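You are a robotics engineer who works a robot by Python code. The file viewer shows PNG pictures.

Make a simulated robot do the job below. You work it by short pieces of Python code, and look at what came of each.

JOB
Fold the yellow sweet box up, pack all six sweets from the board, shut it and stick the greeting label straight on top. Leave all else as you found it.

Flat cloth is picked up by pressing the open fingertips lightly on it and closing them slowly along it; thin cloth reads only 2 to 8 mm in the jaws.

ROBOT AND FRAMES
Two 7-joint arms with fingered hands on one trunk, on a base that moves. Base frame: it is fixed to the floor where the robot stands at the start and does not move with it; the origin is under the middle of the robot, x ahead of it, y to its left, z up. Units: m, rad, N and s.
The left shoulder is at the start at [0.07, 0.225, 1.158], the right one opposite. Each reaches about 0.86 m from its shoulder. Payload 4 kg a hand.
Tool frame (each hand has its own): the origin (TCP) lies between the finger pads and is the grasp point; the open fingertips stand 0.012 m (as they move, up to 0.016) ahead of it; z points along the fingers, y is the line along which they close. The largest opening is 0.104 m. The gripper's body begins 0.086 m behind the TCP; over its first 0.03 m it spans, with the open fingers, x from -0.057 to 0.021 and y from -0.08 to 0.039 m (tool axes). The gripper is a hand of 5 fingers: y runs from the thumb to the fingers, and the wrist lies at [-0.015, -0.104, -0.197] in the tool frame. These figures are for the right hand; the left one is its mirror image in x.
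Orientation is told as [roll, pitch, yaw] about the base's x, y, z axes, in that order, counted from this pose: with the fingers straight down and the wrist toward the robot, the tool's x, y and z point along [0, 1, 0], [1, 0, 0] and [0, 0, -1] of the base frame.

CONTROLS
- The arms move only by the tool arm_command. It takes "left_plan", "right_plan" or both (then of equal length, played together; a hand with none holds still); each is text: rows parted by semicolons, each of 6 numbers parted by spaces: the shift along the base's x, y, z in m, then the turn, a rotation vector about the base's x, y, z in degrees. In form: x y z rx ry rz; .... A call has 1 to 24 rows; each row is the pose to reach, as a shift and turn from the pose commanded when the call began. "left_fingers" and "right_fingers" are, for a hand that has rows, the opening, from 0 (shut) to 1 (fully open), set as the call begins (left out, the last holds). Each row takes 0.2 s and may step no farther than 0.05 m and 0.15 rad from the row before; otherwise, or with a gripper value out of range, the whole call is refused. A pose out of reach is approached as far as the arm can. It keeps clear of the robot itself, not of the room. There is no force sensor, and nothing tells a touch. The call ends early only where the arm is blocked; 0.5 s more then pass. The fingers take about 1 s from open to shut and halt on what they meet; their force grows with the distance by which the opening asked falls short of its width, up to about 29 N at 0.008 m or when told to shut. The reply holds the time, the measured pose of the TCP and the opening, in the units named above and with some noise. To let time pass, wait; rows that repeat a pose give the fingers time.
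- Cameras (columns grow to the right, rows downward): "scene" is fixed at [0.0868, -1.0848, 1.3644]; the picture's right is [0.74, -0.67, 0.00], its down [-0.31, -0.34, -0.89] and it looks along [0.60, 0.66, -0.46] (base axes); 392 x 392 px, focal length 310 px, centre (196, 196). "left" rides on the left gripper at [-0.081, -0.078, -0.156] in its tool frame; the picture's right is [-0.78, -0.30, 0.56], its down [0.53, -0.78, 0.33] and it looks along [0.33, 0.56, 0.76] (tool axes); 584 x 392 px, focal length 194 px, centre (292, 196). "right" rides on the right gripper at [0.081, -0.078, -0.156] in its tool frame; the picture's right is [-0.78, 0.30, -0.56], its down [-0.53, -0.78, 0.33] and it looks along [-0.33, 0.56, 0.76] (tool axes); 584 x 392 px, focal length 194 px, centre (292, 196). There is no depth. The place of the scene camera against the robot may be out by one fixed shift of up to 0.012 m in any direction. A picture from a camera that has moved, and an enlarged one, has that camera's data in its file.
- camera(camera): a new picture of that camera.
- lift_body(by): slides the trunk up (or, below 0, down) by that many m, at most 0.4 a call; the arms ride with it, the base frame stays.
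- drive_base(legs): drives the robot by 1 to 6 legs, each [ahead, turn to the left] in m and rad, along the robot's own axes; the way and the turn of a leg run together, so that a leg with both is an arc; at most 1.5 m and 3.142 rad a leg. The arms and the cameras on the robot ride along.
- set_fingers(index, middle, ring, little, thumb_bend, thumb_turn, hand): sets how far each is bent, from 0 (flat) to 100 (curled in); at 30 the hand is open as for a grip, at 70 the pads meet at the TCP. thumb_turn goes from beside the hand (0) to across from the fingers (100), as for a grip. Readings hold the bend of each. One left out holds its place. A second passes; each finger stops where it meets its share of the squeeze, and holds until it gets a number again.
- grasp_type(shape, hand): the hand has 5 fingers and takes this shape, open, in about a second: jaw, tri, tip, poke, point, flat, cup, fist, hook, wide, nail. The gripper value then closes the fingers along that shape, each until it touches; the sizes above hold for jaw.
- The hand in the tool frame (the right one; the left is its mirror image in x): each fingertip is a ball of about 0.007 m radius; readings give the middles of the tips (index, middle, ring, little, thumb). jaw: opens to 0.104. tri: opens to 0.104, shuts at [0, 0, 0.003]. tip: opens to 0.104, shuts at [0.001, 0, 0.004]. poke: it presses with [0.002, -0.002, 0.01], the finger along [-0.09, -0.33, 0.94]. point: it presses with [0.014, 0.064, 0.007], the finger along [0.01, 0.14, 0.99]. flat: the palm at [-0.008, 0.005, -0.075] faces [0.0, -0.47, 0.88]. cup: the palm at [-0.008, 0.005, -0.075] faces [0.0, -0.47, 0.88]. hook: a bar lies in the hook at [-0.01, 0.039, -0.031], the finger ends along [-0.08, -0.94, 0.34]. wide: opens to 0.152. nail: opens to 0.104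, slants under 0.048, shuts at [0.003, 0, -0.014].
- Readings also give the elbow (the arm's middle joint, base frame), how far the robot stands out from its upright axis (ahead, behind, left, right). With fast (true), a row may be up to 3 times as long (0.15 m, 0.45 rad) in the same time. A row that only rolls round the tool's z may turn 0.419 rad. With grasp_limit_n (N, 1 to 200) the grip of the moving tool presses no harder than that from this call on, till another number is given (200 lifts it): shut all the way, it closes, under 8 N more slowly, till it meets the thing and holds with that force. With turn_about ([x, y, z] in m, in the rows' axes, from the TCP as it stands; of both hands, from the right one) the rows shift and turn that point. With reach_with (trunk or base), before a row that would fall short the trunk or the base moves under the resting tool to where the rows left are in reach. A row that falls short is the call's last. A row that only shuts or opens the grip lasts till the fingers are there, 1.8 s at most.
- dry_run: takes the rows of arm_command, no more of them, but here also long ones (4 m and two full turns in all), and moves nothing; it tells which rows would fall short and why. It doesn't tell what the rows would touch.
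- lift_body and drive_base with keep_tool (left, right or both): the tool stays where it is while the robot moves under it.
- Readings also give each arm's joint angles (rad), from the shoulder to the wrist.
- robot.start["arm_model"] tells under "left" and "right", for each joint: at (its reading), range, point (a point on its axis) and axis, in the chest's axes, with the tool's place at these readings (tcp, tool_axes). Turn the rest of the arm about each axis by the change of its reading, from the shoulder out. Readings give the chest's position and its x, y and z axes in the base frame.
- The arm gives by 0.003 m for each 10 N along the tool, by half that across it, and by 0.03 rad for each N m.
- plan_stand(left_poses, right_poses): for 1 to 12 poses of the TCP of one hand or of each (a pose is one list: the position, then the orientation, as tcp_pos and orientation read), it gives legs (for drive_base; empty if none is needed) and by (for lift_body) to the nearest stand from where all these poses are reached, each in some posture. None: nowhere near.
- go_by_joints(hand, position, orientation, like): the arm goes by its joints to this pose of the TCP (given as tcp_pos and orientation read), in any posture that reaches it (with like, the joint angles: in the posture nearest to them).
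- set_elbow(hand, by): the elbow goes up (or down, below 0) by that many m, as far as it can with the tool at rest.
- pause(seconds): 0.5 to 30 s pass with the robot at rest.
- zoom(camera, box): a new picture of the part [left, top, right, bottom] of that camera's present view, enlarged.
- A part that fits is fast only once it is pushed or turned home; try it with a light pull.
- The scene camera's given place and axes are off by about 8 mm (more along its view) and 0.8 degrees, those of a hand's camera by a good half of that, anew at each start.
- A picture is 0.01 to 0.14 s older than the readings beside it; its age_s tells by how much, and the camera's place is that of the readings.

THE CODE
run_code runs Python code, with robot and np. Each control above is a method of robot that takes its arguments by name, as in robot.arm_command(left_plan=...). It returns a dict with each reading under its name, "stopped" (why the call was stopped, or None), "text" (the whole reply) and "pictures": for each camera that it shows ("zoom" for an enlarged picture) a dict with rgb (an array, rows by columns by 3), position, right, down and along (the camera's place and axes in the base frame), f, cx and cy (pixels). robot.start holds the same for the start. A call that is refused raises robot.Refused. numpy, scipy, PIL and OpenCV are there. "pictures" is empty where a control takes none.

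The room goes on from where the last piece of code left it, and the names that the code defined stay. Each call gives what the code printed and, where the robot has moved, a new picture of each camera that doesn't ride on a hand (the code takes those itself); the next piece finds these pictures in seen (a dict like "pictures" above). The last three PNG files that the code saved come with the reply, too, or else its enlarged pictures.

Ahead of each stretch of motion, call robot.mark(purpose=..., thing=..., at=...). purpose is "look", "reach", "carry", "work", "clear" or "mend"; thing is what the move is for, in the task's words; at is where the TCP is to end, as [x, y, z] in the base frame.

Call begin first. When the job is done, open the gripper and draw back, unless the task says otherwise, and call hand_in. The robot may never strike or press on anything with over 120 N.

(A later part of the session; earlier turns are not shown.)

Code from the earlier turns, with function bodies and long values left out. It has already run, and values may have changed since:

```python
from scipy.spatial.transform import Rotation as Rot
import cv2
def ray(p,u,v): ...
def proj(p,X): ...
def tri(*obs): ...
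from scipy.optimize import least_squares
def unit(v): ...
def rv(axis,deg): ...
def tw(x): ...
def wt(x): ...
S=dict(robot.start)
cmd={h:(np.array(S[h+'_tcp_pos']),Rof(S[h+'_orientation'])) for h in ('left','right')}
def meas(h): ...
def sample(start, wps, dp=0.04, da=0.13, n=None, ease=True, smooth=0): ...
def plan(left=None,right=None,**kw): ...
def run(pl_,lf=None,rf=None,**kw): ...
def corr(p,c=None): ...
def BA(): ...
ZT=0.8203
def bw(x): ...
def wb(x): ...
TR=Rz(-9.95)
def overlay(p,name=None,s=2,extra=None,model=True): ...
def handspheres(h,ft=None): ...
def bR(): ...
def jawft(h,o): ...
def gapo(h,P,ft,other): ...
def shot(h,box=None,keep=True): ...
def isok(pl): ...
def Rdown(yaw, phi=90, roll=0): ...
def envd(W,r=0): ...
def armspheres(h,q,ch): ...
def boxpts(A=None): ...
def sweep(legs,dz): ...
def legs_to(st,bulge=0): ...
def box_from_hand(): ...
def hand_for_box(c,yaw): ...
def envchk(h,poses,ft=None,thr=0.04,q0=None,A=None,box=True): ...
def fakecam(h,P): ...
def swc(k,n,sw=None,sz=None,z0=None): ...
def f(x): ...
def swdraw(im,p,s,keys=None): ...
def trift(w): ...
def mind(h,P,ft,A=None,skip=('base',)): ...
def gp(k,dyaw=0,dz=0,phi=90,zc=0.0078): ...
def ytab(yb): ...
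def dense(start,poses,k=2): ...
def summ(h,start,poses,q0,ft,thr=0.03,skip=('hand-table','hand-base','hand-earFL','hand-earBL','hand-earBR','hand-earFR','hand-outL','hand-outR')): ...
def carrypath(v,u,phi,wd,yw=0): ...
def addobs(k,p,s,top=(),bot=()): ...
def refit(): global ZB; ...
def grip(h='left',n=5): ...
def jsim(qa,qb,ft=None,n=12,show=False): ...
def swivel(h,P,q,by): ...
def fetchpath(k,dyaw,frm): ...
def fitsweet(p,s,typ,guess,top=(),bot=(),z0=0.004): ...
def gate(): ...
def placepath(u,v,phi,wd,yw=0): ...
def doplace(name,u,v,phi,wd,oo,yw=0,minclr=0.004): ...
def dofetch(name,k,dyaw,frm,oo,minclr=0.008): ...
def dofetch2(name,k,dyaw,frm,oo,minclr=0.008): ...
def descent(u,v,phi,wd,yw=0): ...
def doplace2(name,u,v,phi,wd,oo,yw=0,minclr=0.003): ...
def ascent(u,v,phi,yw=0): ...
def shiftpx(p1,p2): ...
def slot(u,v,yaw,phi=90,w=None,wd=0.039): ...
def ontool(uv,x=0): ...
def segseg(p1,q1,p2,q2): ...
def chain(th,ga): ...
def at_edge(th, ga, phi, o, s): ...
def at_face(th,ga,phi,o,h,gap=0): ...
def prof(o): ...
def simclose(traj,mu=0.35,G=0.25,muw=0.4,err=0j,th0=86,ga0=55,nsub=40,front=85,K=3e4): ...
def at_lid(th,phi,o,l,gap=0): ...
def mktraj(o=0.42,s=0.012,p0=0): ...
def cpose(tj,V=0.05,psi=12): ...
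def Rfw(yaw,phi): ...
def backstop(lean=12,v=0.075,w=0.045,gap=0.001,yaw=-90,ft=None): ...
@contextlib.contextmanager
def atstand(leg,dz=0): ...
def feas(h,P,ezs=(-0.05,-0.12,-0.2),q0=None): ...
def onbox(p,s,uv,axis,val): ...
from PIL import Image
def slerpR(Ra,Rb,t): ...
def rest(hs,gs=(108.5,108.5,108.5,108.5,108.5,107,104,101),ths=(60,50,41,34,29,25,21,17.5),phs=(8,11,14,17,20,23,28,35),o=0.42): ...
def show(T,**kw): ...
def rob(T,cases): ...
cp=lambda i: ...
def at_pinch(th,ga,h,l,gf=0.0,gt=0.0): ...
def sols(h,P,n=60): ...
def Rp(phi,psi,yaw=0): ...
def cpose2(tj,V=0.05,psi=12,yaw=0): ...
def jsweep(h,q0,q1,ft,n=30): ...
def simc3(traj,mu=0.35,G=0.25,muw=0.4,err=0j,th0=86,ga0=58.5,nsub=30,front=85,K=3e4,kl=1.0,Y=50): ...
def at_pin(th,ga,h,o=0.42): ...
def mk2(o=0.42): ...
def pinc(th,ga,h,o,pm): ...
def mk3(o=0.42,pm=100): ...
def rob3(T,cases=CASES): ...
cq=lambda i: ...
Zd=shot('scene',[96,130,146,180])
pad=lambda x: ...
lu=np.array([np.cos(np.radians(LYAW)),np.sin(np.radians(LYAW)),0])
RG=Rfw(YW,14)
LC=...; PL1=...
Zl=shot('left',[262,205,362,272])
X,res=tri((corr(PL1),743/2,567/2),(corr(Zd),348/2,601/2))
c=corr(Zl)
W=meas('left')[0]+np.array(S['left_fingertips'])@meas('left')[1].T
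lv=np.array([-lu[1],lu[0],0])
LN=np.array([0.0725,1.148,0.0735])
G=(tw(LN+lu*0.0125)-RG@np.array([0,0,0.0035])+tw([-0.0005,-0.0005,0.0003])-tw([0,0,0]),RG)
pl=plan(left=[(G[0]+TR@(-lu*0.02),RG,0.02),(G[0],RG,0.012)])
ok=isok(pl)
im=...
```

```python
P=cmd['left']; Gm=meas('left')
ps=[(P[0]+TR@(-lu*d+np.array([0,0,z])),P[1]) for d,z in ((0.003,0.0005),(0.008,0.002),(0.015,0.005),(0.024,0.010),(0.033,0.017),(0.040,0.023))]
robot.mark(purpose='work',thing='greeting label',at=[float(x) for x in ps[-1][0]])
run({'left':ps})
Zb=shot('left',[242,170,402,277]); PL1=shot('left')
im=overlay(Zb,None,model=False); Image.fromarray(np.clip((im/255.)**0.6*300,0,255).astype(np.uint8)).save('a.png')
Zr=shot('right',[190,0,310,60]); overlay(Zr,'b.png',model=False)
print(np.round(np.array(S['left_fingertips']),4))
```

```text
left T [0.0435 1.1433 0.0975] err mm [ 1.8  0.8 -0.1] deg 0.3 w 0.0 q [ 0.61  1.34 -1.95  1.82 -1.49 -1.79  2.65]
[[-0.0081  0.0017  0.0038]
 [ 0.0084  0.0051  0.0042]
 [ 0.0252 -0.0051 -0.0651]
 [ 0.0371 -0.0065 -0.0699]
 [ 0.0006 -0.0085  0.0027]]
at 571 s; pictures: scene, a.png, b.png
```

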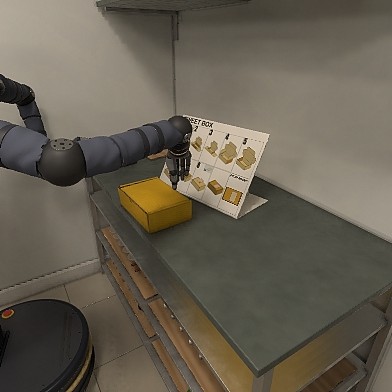

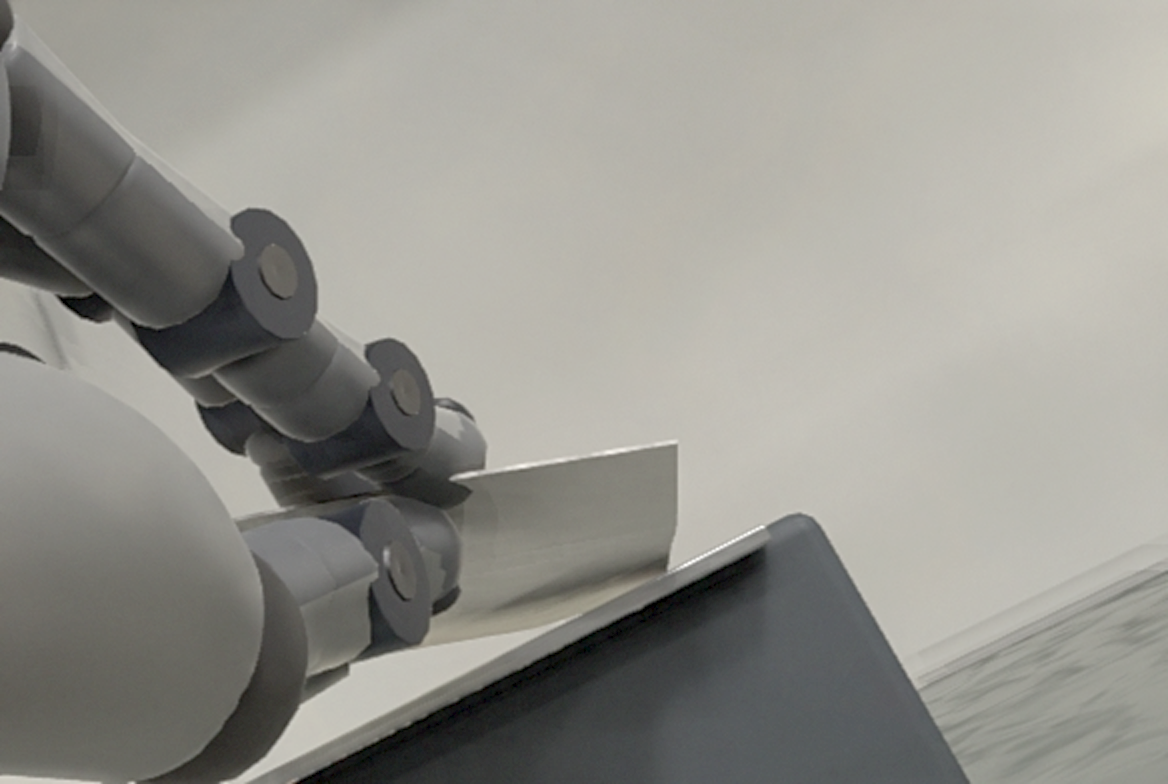

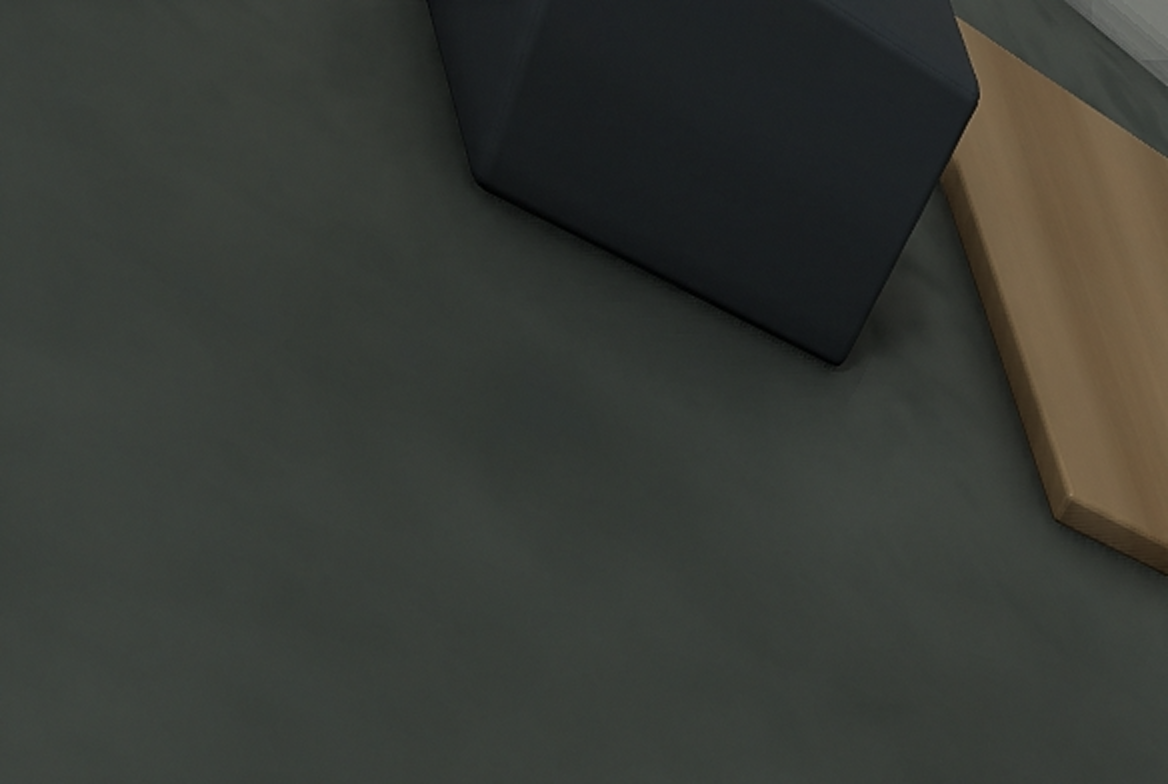

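```python
c=corr(Zb); p_,R_=meas('left'); ft=np.array(S['left_fingertips'])
def rayT(uv): o,d=ray(c,uv[0]/2,uv[1]/2); return (o-p_)@R_,d@R_
o,dA=rayT((677,441)); _,dB=rayT((240,519)); _,dC=rayT((677,522)); _,dD=rayT((668,570))
nE=unit(np.cross(dA,dB)); nS=unit(np.cross(dA,dC))
# label frame in tool axes at the grasp
F0=Gm[1].T@TR@np.c_[lu,lv,[0,0,1]]; N0=(tw(LN)-Gm[0])@Gm[1]
def res(x):
    F=Rot.from_rotvec(x[:3]).as_matrix()@F0; N=N0+x[3:6]; BR=N-0.0375*F[:,1]
    r=[(BR-o)@nE*1000,(BR-o)@nS*1000,F[:,1]@nE*60,F[:,0]@nS*20,((ft[0]-N)@F[:,2]-0.0062)*500,((ft[1]-N)@F[:,2]-0.0062)*500,((ft[4]-N)@F[:,2]+0.0072)*300]
    r+=[((ft[4]-N)@F[:,0]-(ft[4]-N0)@F0[:,0])*150,((ft[4]-N)@F[:,1]-(ft[4]-N0)@F0[:,1])*300,x[:3]@F0[:,2]*3]
    return r
s=least_squares(res,np.zeros(6)); F1=Rot.from_rotvec(s.x[:3]).as_matrix()@F0; N1=N0+s.x[3:6]
print(np.round(s.fun,2)); Fw=TR.T@R_@F1; print('long',Fw[:,0],'edge',Fw[:,1],'yaw,pitch,roll',np.round(Rot.from_matrix(Fw).as_euler('ZYX',degrees=True),1))
print('tips in label frame',np.round((ft[[0,1,4]]-N1)@F1,4))
```

```text
[ 0.12 -0.33 -0.02 -0.05 -0.05 -0.13  0.44 -0.23 -1.08 -0.02]
long [ 0.9633  0.2196 -0.1545] edge [-0.1696  0.9437  0.2839] yaw,pitch,roll [12.8  8.9 16.7]
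tips in label frame [[ 0.0063 -0.0075  0.0061]
 [ 0.0133  0.0079  0.0059]
 [ 0.0079 -0.0012 -0.0057]]
at 571 s; pictures: none, as the robot has not moved
```

```python
def Rlab(pitch,yaw=0,roll=0): return bR()@Rot.from_euler('ZYX',[yaw,pitch,roll],degrees=True).as_matrix()@F1.T
RC=Rlab(8); R1=cmd['left'][1]
PRELAY=(bw([-0.06,0.015,0.18]),RC)
wl=[(tw([0.03,1.13,0.15]),slerpR(R1,RC,0.2),0.025),(tw([0.02,1.03,0.19]),slerpR(R1,RC,0.5),0.035),(tw([0.02,0.80,0.19]),slerpR(R1,RC,0.9),0.035),PRELAY+(0.03,)]
pl=plan(left=wl); ftc=np.array(S['left_fingertips'])
LAY=(bw([-0.05,-0.0205,0.098]),Rlab(14))
q=summ('left',cmd['left'],pl['left']+[LAY],S['left_joint angles'],ftc,thr=0.04); print(np.round(q,2),len(pl['left']))
print(gapo('left',PRELAY,ftc,cmd['right']),gapo('left',LAY,ftc,cmd['right']))
ok=isok({'left':pl['left']+[LAY]}); print(ok)
if ok[0]:
    robot.mark(purpose='carry',thing='greeting label',at=[float(x) for x in PRELAY[0]])
    run(pl)
    PL1=shot('left'); PR1=shot('right'); Z1=shot('scene',[100,130,200,230])
    overlay(PL1,'a.png',model=False); overlay(PR1,'b.png',model=False); overlay(Z1,'c.png',model=False); print(np.round(np.array(S['left_fingertips']),4))
```

```text
n19 q1 0.62..0.74 q2 0.01..1.45 q3min -1.95 q4 1.28..2.24 q6min -1.79 q7max 2.64 emax 0.000 elbowz 0.14..0.36 {'hand-disp': (14, 0), 'arm-wall': (30, 2), 'hand-front': (3, 18), 'hand-lid': (6, 18), 'hand-tuck': (6, 18)}
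[ 0.65  0.01 -1.66  1.28 -1.27 -1.68  2.17] 18
ind-ind1 104 mid-ind 87
(True, 'every row is in reach')
left T [0.0296 0.652  0.1799] err mm [ 0.9  2.2 -0.1] deg 0.21 w 0.0 q [ 0.66  0.16 -1.58  1.62 -1.41 -1.65  1.94]
[[-0.0082  0.0021  0.0035]
 [ 0.0096  0.0035  0.0039]
 [ 0.0249 -0.0045 -0.0658]
 [ 0.0371 -0.0065 -0.0699]
 [-0.0006 -0.0073  0.0033]]
at 575 s; pictures: scene, a.png, b.png, c.png
```

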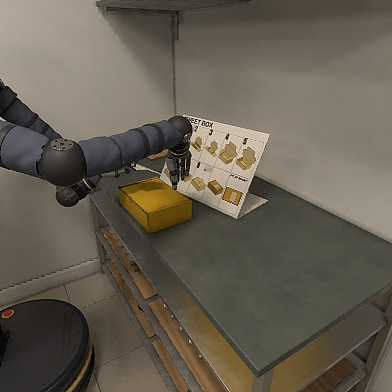

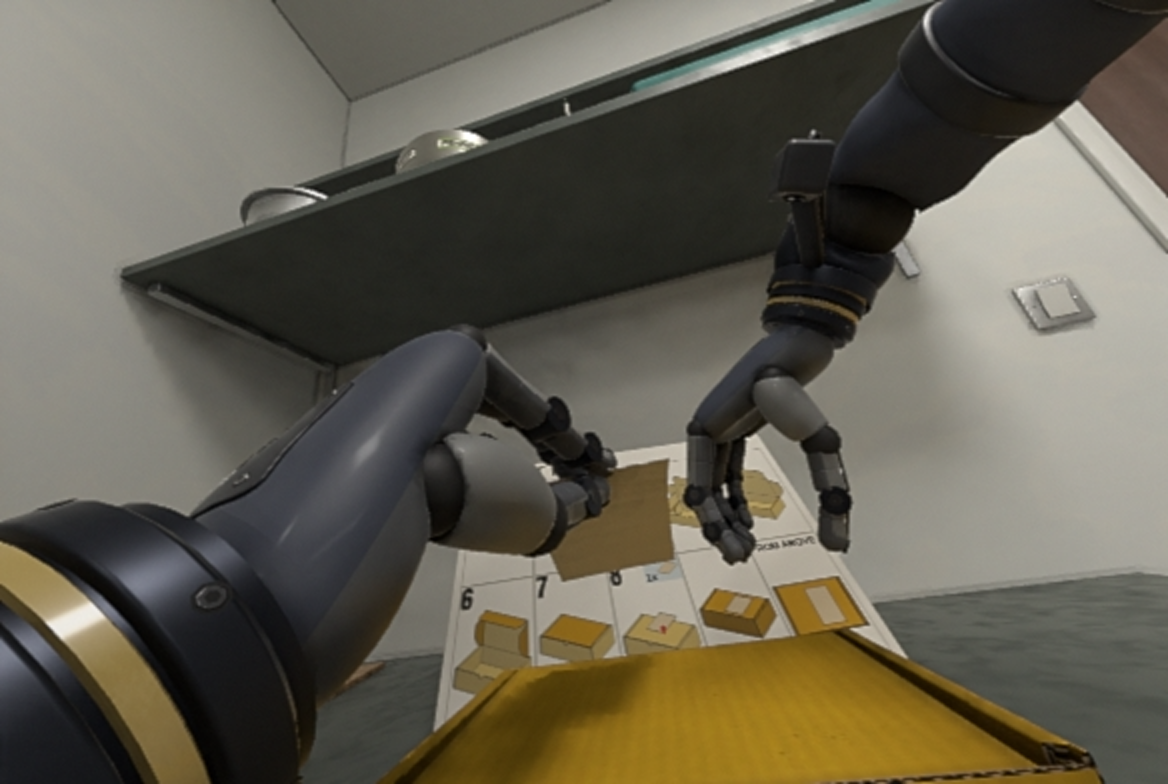

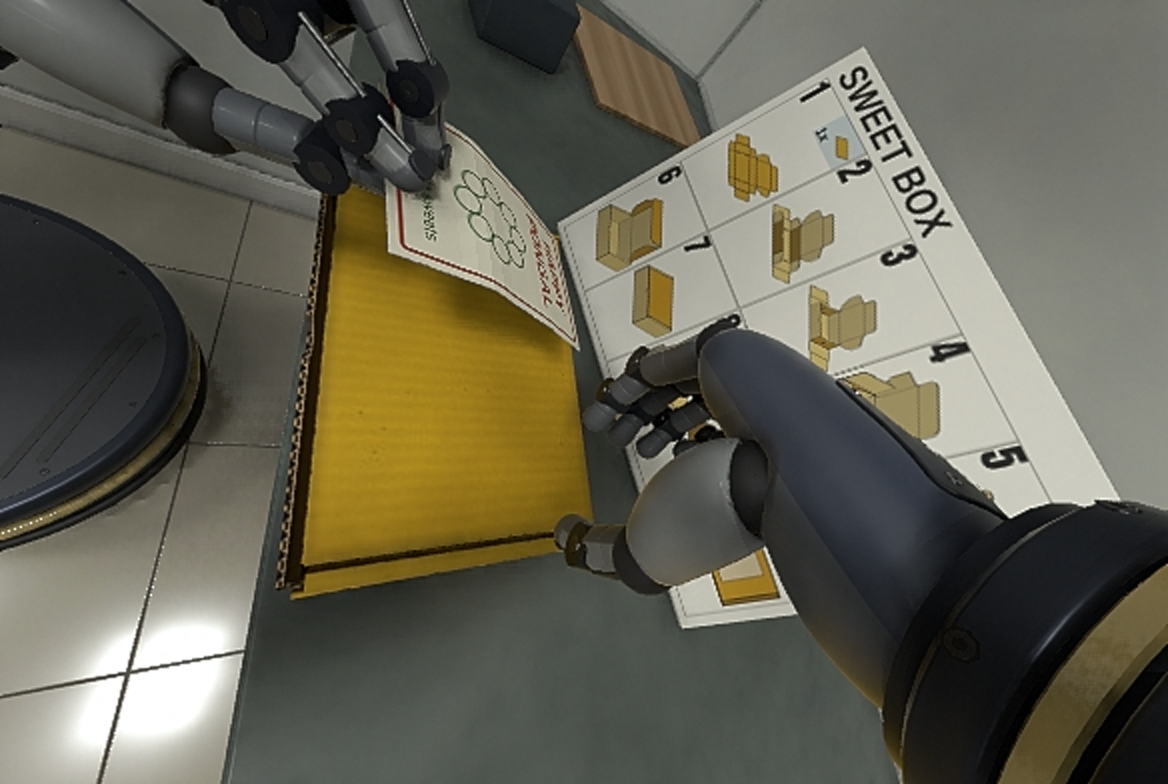

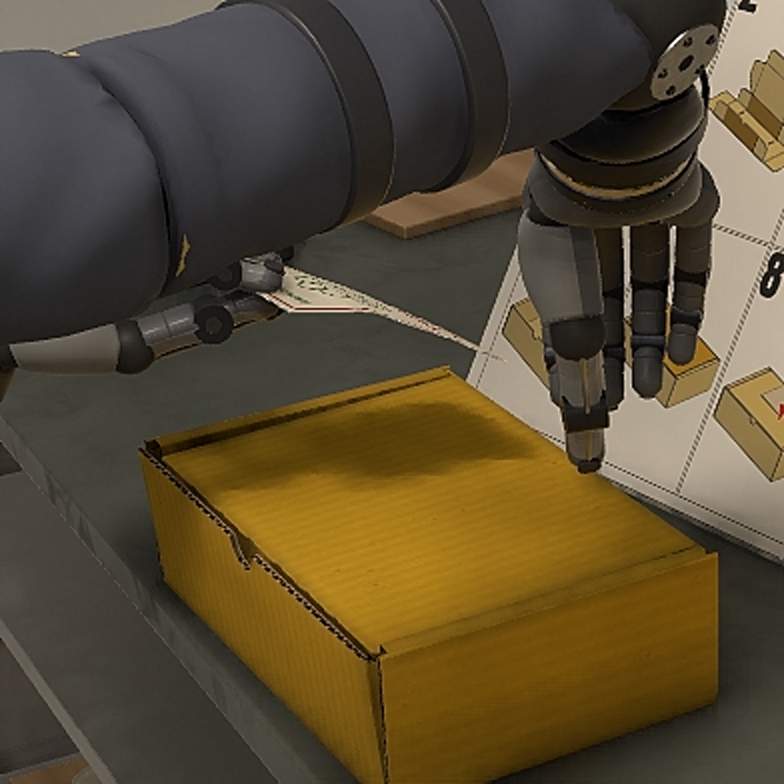

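```python
Zl=shot('left',[255,215,375,296]); Zr=shot('right',[150,50,350,184]); Zc=shot('left',[375,275,450,325])
br_=lambda p,g=1.0:np.clip(overlay(p,None,model=False).astype(float)*g,0,255).astype(np.uint8)
Image.fromarray(br_(Zl,1.3)).save('a.png'); Image.fromarray(br_(Zr)).save('b.png'); Image.fromarray(br_(Zc,1.2)).save('c.png')
```

```text
at 575 s; pictures: a.png, b.png, c.png
```

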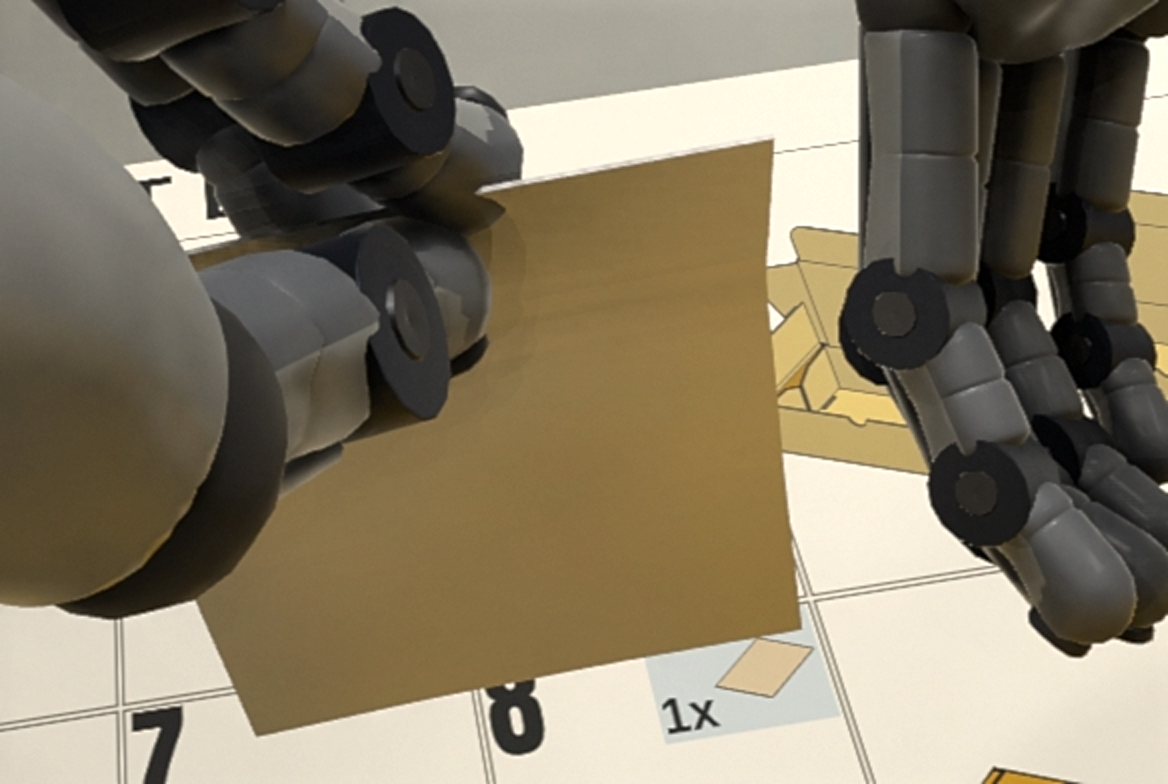

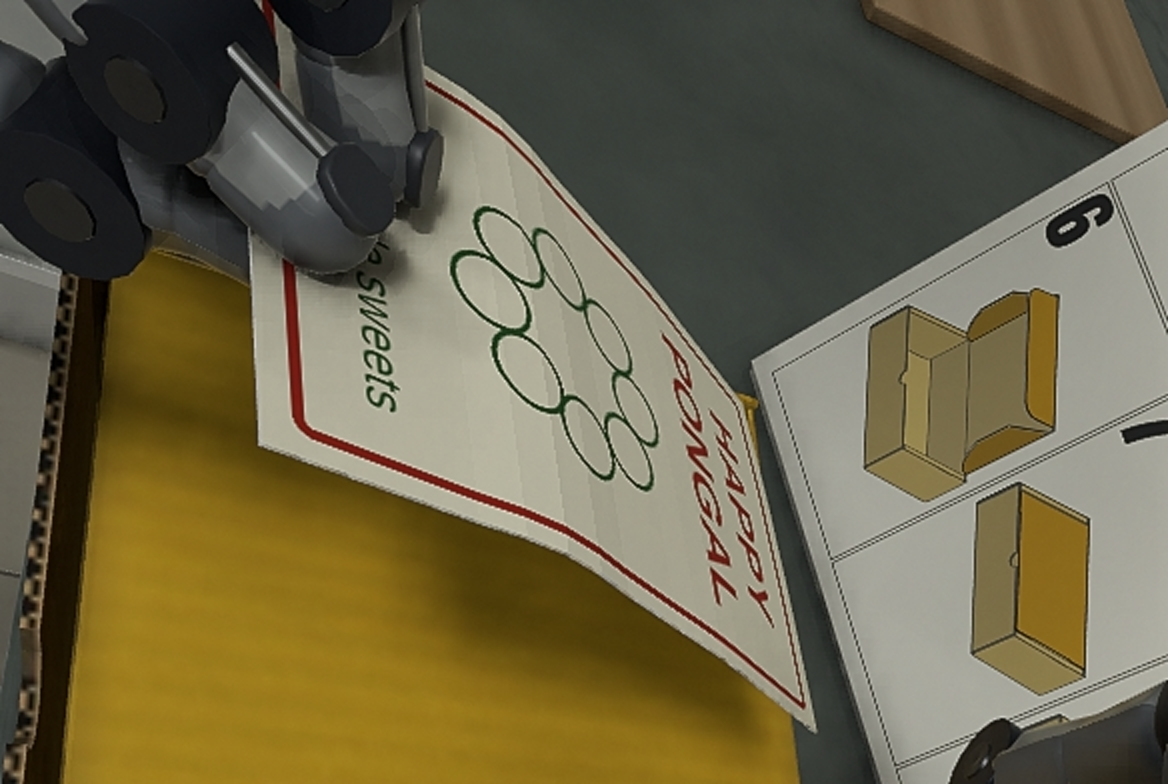

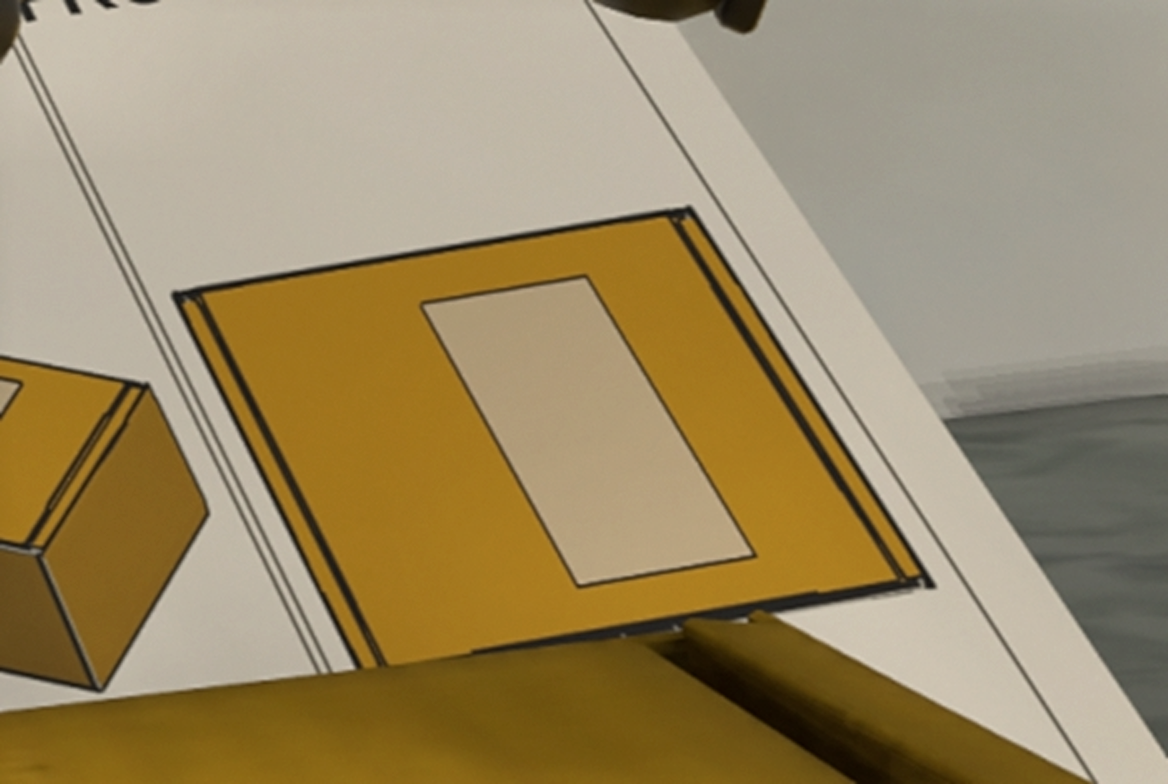

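```python
cl,cr,cs=corr(Zl),corr(Zr),corr(Z1)
LP={}
for nm,a,b,c_ in (('NR',(773,139),(259,446),(289,311)),('FR',(802,628),(817,733),(510,361)),('FL',(257,736),(742,398),None),('kinkR',(767,265),(566,551),(370,315))):
    ob=[(cl,a[0]/2,a[1]/2),(cr,b[0]/2,b[1]/2)]
    X,rs=tri(*ob); LP[nm]=X; print(nm,wb(X),np.round(np.array(rs)*1000,1),'with scene' if c_ else '',(wb(tri(*ob,(cs,c_[0]/2,c_[1]/2))[0]) if c_ else ''))
print('width',np.linalg.norm(LP['FR']-LP['FL']),'len',np.linalg.norm(LP['NR']-LP['kinkR']),np.linalg.norm(LP['FR']-LP['kinkR']),'TCP',wb(meas('left')[0]))
# card: homography of the top view
src=np.float32([(175,294),(691,206),(933,583)]); 
A_=shot('right',[130,255,205,305]); B_=shot('right',[245,235,320,285]); C_=shot('right',[140,70,215,120])
tile=np.concatenate([np.concatenate([A_['rgb'],B_['rgb']],1),np.concatenate([C_['rgb'],C_['rgb']*0],1)],0)
Image.fromarray(np.clip(tile.astype(float)*1.4,0,255).astype(np.uint8)).save('a.png')
```

```text
NR [-0.0608 -0.0222  0.1792] [0.5 0.5] with scene [-0.0613 -0.022   0.1792]
FR [ 0.0415 -0.0174  0.1305] [0.6 0.6] with scene [ 0.0402 -0.0173  0.1312]
FL [0.0358 0.0591 0.1281] [1.3 1.3]  
kinkR [-0.0245 -0.0206  0.1717] [0.6 0.6] with scene [-0.0254 -0.0205  0.1707]
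width 0.07667820090438951 len 0.03709679887873794 0.07785246750784117 TCP [-0.059   0.0171  0.1799]
at 575 s; pictures: a.png
```

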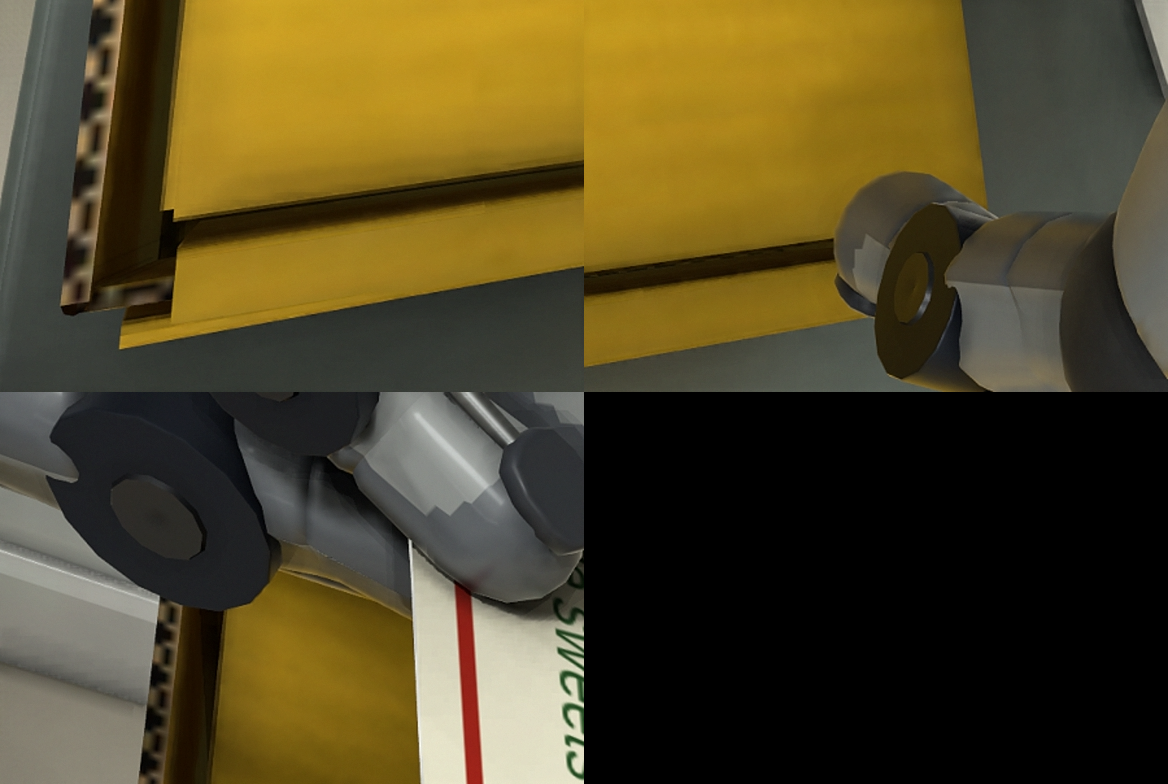

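```python
def onlid(p,uv,s=1):
    X=onbox(p,s,uv,2,0.072)
    for _ in range(2): X=onbox(p,s,uv,2,0.0732+(X[0]-0.076)*0.02)
    return np.round(X,4)
print('right edge',[onlid(A_,(174,220)),onlid(A_,(584,160)),onlid(B_,(0,272)),onlid(B_,(250,239))])
print('front edge',[onlid(A_,(173,218)),onlid(A_,(185,0)),onlid(C_,(212,392)),onlid(C_,(226,218))])
print('back edge',[onlid(B_,(403,200)),onlid(B_,(378,0)),onlid(Zr,(798,780),2),onlid(Zr,(757,420),2)])
print('right wall outer',[onbox(A_,1,(120,349),2,0.074),onbox(A_,1,(584,267),2,0.074),onbox(B_,1,(290,316),2,0.074)])
print('left wall outer back',onbox(Zr,2,(757,398),2,0.074))
# card top view by homography (lid corners and label corners)
def inter(a,b,c,d):
    l1=np.cross(np.r_[a,1],np.r_[b,1]); l2=np.cross(np.r_[c,1],np.r_[d,1]); x=np.cross(l1,l2); return x[:2]/x[2]
BLc=inter((175,294),(358,667),(926,582),(472,656))
Hm=cv2.getPerspectiveTransform(np.float32([(175,294),(691,207),(926,582),BLc]),np.float32([(0.078,0.119),(0.078,-0.119),(-0.078,-0.119),(-0.078,0.119)]))
print(np.round(cv2.perspectiveTransform(np.float32([[(421,303),(586,276),(755,556),(579,587)]]),Hm),4))
```

```text
right edge [array([-0.0741, -0.1079,  0.0702]), array([-0.0324, -0.1078,  0.071 ]), array([ 0.0078, -0.1079,  0.0718]), array([ 0.0475, -0.1083,  0.0726])]
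front edge [array([-0.0742, -0.1077,  0.0702]), array([-0.0749, -0.0846,  0.0702]), array([-0.074 ,  0.0625,  0.0702]), array([-0.0742,  0.0948,  0.0702])]
back edge [array([ 0.0766, -0.1057,  0.0732]), array([ 0.0769, -0.0729,  0.0732]), array([0.0767, 0.0019, 0.0732]), array([0.0788, 0.1124, 0.0733])]
right wall outer [array([-0.0777, -0.1197,  0.074 ]), array([-0.0329, -0.1199,  0.074 ]), array([ 0.0523, -0.1201,  0.074 ])]
left wall outer back [0.0793 0.1196 0.074 ]
[[[ 0.0574  0.0168]
  [ 0.0571 -0.0582]
  [-0.0591 -0.0595]
  [-0.0599  0.0159]]]
at 575 s; pictures: none, as the robot has not moved
```

```python
pm_,Rm_=meas('left'); Rc=cmd['left'][1]
LB={k:wb(v) for k,v in LP.items()}
def resq(x):
    Q=Rot.from_euler('ZX',x,degrees=True).as_matrix(); e=Q@(LB['FL']-LB['FR']); l=Q@(LB['FR']-LB['NR'])
    return [e[0]/0.076*0.5,e[2]/0.076,l[1]/0.1]
s=least_squares(resq,[0,0]); print(s.x,np.degrees(s.fun)); Q=Rot.from_euler('ZX',s.x,degrees=True).as_matrix()
R_al=bR()@Q@bR().T@Rc
FM=(LB['FL']+LB['FR'])/2; dFM=Q@(FM-wb(pm_)); dNR=Q@(LB['NR']-wb(pm_)); print('far mid rel TCP',dFM,'NR rel TCP',dNR)
bias=wb(pm_)-wb(cmd['left'][0]); print(bias)
HOV=(bw(np.array([0.057,-0.021,0.083])-dFM-bias*[1,0.5,1]),R_al); print(wb(HOV[0]))
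wl=[(bw(wb(HOV[0])+[-0.005,0.028,0.016]),slerpR(Rc,R_al,0.7),0.02),(bw(wb(HOV[0])+[0,0.012,0.003]),R_al,0.015),HOV+(0.01,)]
pl=plan(left=wl)
# clearance of the label's right edge to the right hand
N,X,r=handspheres('right'); W=cmd['right'][0]+X@cmd['right'][1].T; Wb=wb(W)
edge=np.array([LP['NR']+(LP['kinkR']-LP['NR'])*t for t in np.linspace(0,1,5)]+[LP['kinkR']+(LP['FR']-LP['kinkR'])*t for t in np.linspace(0,1,12)]); eT=(edge-pm_)@Rc
print([round(float((np.linalg.norm((P[0]+eT@P[1].T)[:,None]-W[None],axis=-1)-r[None]).min())*1000) for P in pl['left']])
ok=isok(pl); print(ok)
if ok[0]:
    robot.mark(purpose='carry',thing='greeting label',at=[float(x) for x in HOV[0]])
    run(pl)
    Zl=shot('left',[255,215,375,296]); Zr=shot('right',[140,110,320,250]); Z1=shot('scene',[115,150,195,230])
    TG=[bw([a,-0.021+b,0.072]) for a in (-0.059,0.057) for b in (-0.038,0.038)]
    Image.fromarray(br_(Zl,1.3)).save('a.png'); overlay(Zr,'b.png',model=False,extra=TG); overlay(Z1,'c.png',model=False,extra=TG); print(np.round(np.array(S['left_fingertips']),4))
```

```text
[-3.7189  1.8645] [-0.2807  0.0664 -0.1382]
far mid rel TCP [ 0.0978 -0.001  -0.0504] NR rel TCP [-0.0044 -0.0391 -0.002 ]
[ 0.001   0.0021 -0.0001]
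[-0.0418 -0.0211  0.1335]
[27, 26, 25, 26, 27, 28]
(True, 'every row is in reach')
left T [0.0499 0.6168 0.1342] err mm [1.3 2.1 0.7] deg 0.11 w 0.0 q [ 0.66  0.08 -1.59  1.37 -1.41 -1.56  2.11]
[[-0.0082  0.0021  0.0035]
 [ 0.0096  0.0035  0.0039]
 [ 0.0249 -0.0045 -0.0658]
 [ 0.0371 -0.0065 -0.0699]
 [-0.0006 -0.0073  0.0033]]
at 577 s; pictures: scene, a.png, b.png, c.png
```

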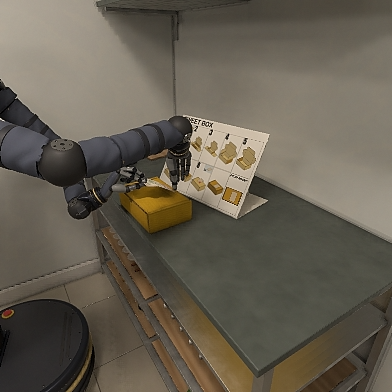

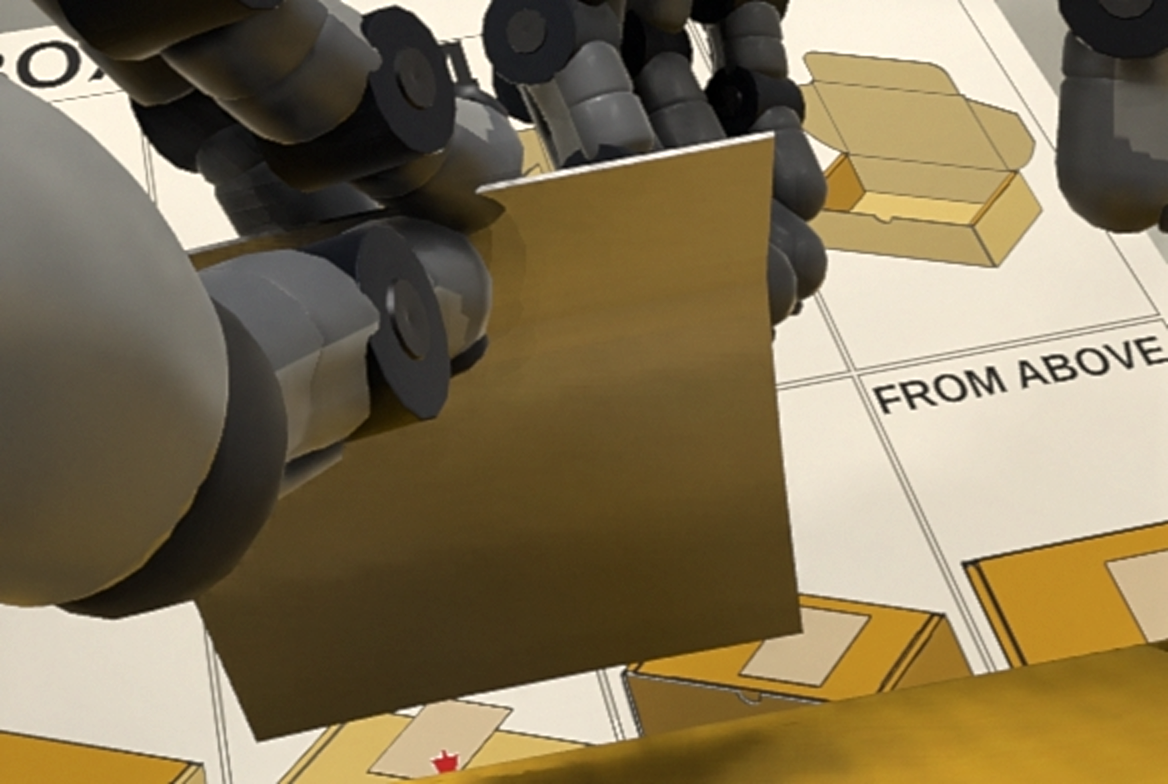

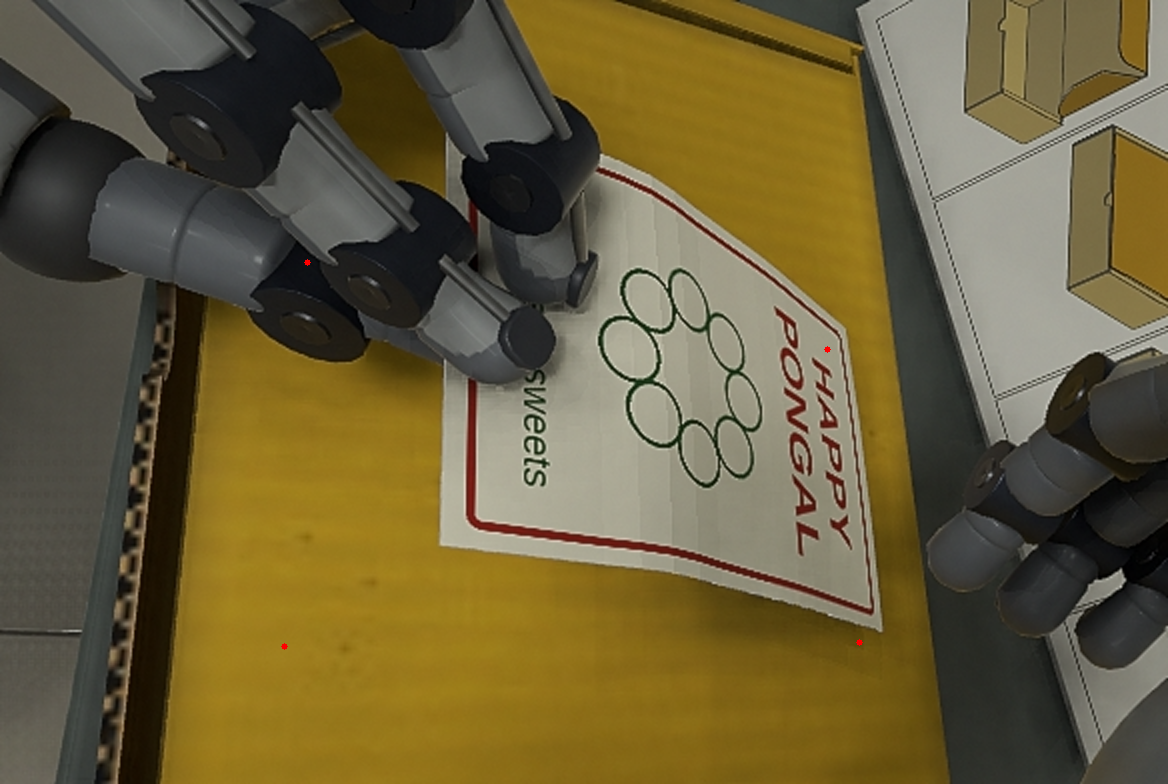

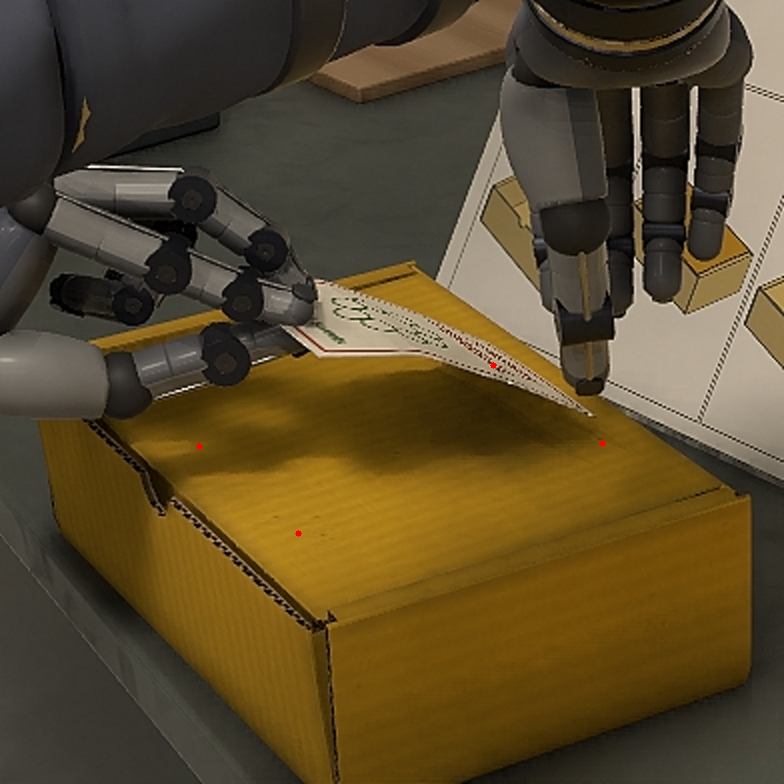

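```python
cl,cr,cs=corr(Zl),corr(Zr),corr(Z1)
LP={}
for nm,a,b,c_ in (('NR',(774,133),(440,545),(318,358)),('FR',(802,633),(882,632),(597,416)),('FL',(256,742),(846,328),None)):
    ob=[(cl,a[0]/2,a[1]/2),(cr,b[0]/2,b[1]/2)]
    X,rs=tri(*ob); LP[nm]=X; print(nm,wb(X),np.round(np.array(rs)*1000,1),(wb(tri(*ob,(cs,c_[0]/2,c_[1]/2))[0]) if c_ else ''))
LB={k:wb(v) for k,v in LP.items()}
print('near edge pt at w of NR',onbox(Zr,2,(446,135),2,LB['NR'][2]))
s=least_squares(resq,[0,0]); print(s.x,np.degrees(s.fun),'TCP',wb(meas('left')[0]))
```

```text
NR [-0.0456 -0.0578  0.1327] [0.5 0.5] [-0.0462 -0.0577  0.132 ]
FR [ 0.0569 -0.0585  0.0827] [0.6 0.6] [ 0.0561 -0.0584  0.0827]
FL [0.0572 0.0185 0.0819] [0.4 0.4] 
near edge pt at w of NR [-0.0456  0.009   0.1327]
[0.1071 0.5806] [ 0.056  -0.0136  0.0277] TCP [-0.0404 -0.0191  0.1342]
at 577 s; pictures: none, as the robot has not moved
```

```python
pm_=wb(meas('left')[0]); bias=pm_-wb(cmd['left'][0]); Rc=rv(bR()@[1,0,0],0.5)@cmd['left'][1]
def laypose(wN,dp):
    a=np.radians(12.5+dp); wk=wN-0.0385*np.sin(a); uk=0.057-np.sqrt(0.0768**2-(wk-0.0730)**2); uN=uk-0.0385*np.cos(a)
    o=(0.0052+0.0015j)*np.exp(-1j*np.radians(dp))
    return (bw(np.array([uN+o.real,pm_[1]-0.0007,wN+o.imag])-bias),rv(bR()@[0,1,0],dp)@Rc)
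psl=[(bw(wb(cmd['left'][0])+[0,-0.0005,-0.004]),Rc),(bw(wb(cmd['left'][0])+[0,-0.0007,-0.0085]),Rc)]+[laypose(w,d) for w,d in ((0.119,0.7),(0.114,2),(0.109,3.3),(0.104,4.7),(0.100,6),(0.097,7))]
ftc=np.array(S['left_fingertips'])
for P in psl: print(wb(P[0]),mind('left',P,ftc))
RP=Rdown(ytab(78),90); ftp=jawft('right',0.25)
HV=(bw([0.037,-0.021,0.102]),RP)
psr=sample(cmd['right'],[(bw([0.036,-0.05,0.128]),slerpR(cmd['right'][1],RP,0.6)),(bw([0.037,-0.024,0.113]),RP),HV],n=len(psl))
print(np.round(wb(HV[0]+ftp@RP.T),4),gapo('right',HV,ftp,psl[-1]))
pl={'left':psl,'right':psr}; ok=isok(pl); print(ok)
if ok[0] and mind('left',psl[-1],ftc)[0]>0.002:
    robot.mark(purpose='carry',thing='greeting label',at=[float(x) for x in psl[-1][0]])
    run(pl,rf=0.25)
    PL1=shot('left'); Zr=shot('right',[110,130,350,291]); Z1=shot('scene',[115,150,195,230])
    Zl=shot('left',[255,205,375,286])
    Image.fromarray(br_(Zl,1.3)).save('a.png'); overlay(Zr,'b.png',model=False,extra=TG); overlay(Z1,'c.png',model=False,extra=TG); print(np.round(np.array(S['left_fingertips']),4))
```

```text
[-0.0418 -0.0216  0.1295] (np.float64(0.026142533970887134), 'thumb1-front')
[-0.0418 -0.0218  0.125 ] (np.float64(0.021906322694743113), 'thumb1-front')
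[-0.0438 -0.0218  0.1197] (np.float64(0.01866151477522195), 'thumb1-front')
[-0.0465 -0.0218  0.1146] (np.float64(0.01597267936219457), 'thumb-front')
[-0.0486 -0.0218  0.1095] (np.float64(0.012787556677138184), 'thumb-front')
[-0.0501 -0.0218  0.1044] (np.float64(0.008854977277466841), 'thumb-front')
[-0.0509 -0.0218  0.1003] (np.float64(0.005961794534921804), 'thumb-front')
[-0.0513 -0.0218  0.0972] (np.float64(0.0038899653972407494), 'thumb-front')
[[ 0.0351 -0.0002  0.0979]
 [ 0.052  -0.0036  0.0981]
 [ 0.068  -0.0062  0.1021]
 [ 0.0829 -0.0076  0.114 ]
 [ 0.0326 -0.0415  0.099 ]] ind-mid 65
(True, 'every row is in reach')
left T [0.0412 0.6137 0.0979] err mm [2.  0.2 0.7] deg 0.13 w 0.0 q [ 0.61  0.06 -1.59  1.35 -1.33 -1.55  2.13]
right T [0.128  0.6183 0.1015] err mm [ 0.7 -0.3 -0.5] deg 0.22 w 0.0262 q [ 1.25  0.34 -1.27  0.98  1.8  -1.28 -1.18]
[[-0.0082  0.0021  0.0035]
 [ 0.0096  0.0035  0.0039]
 [ 0.0249 -0.0045 -0.0658]
 [ 0.0371 -0.0065 -0.0699]
 [-0.0006 -0.0073  0.0033]]
at 579 s; pictures: scene, a.png, b.png, c.png
```

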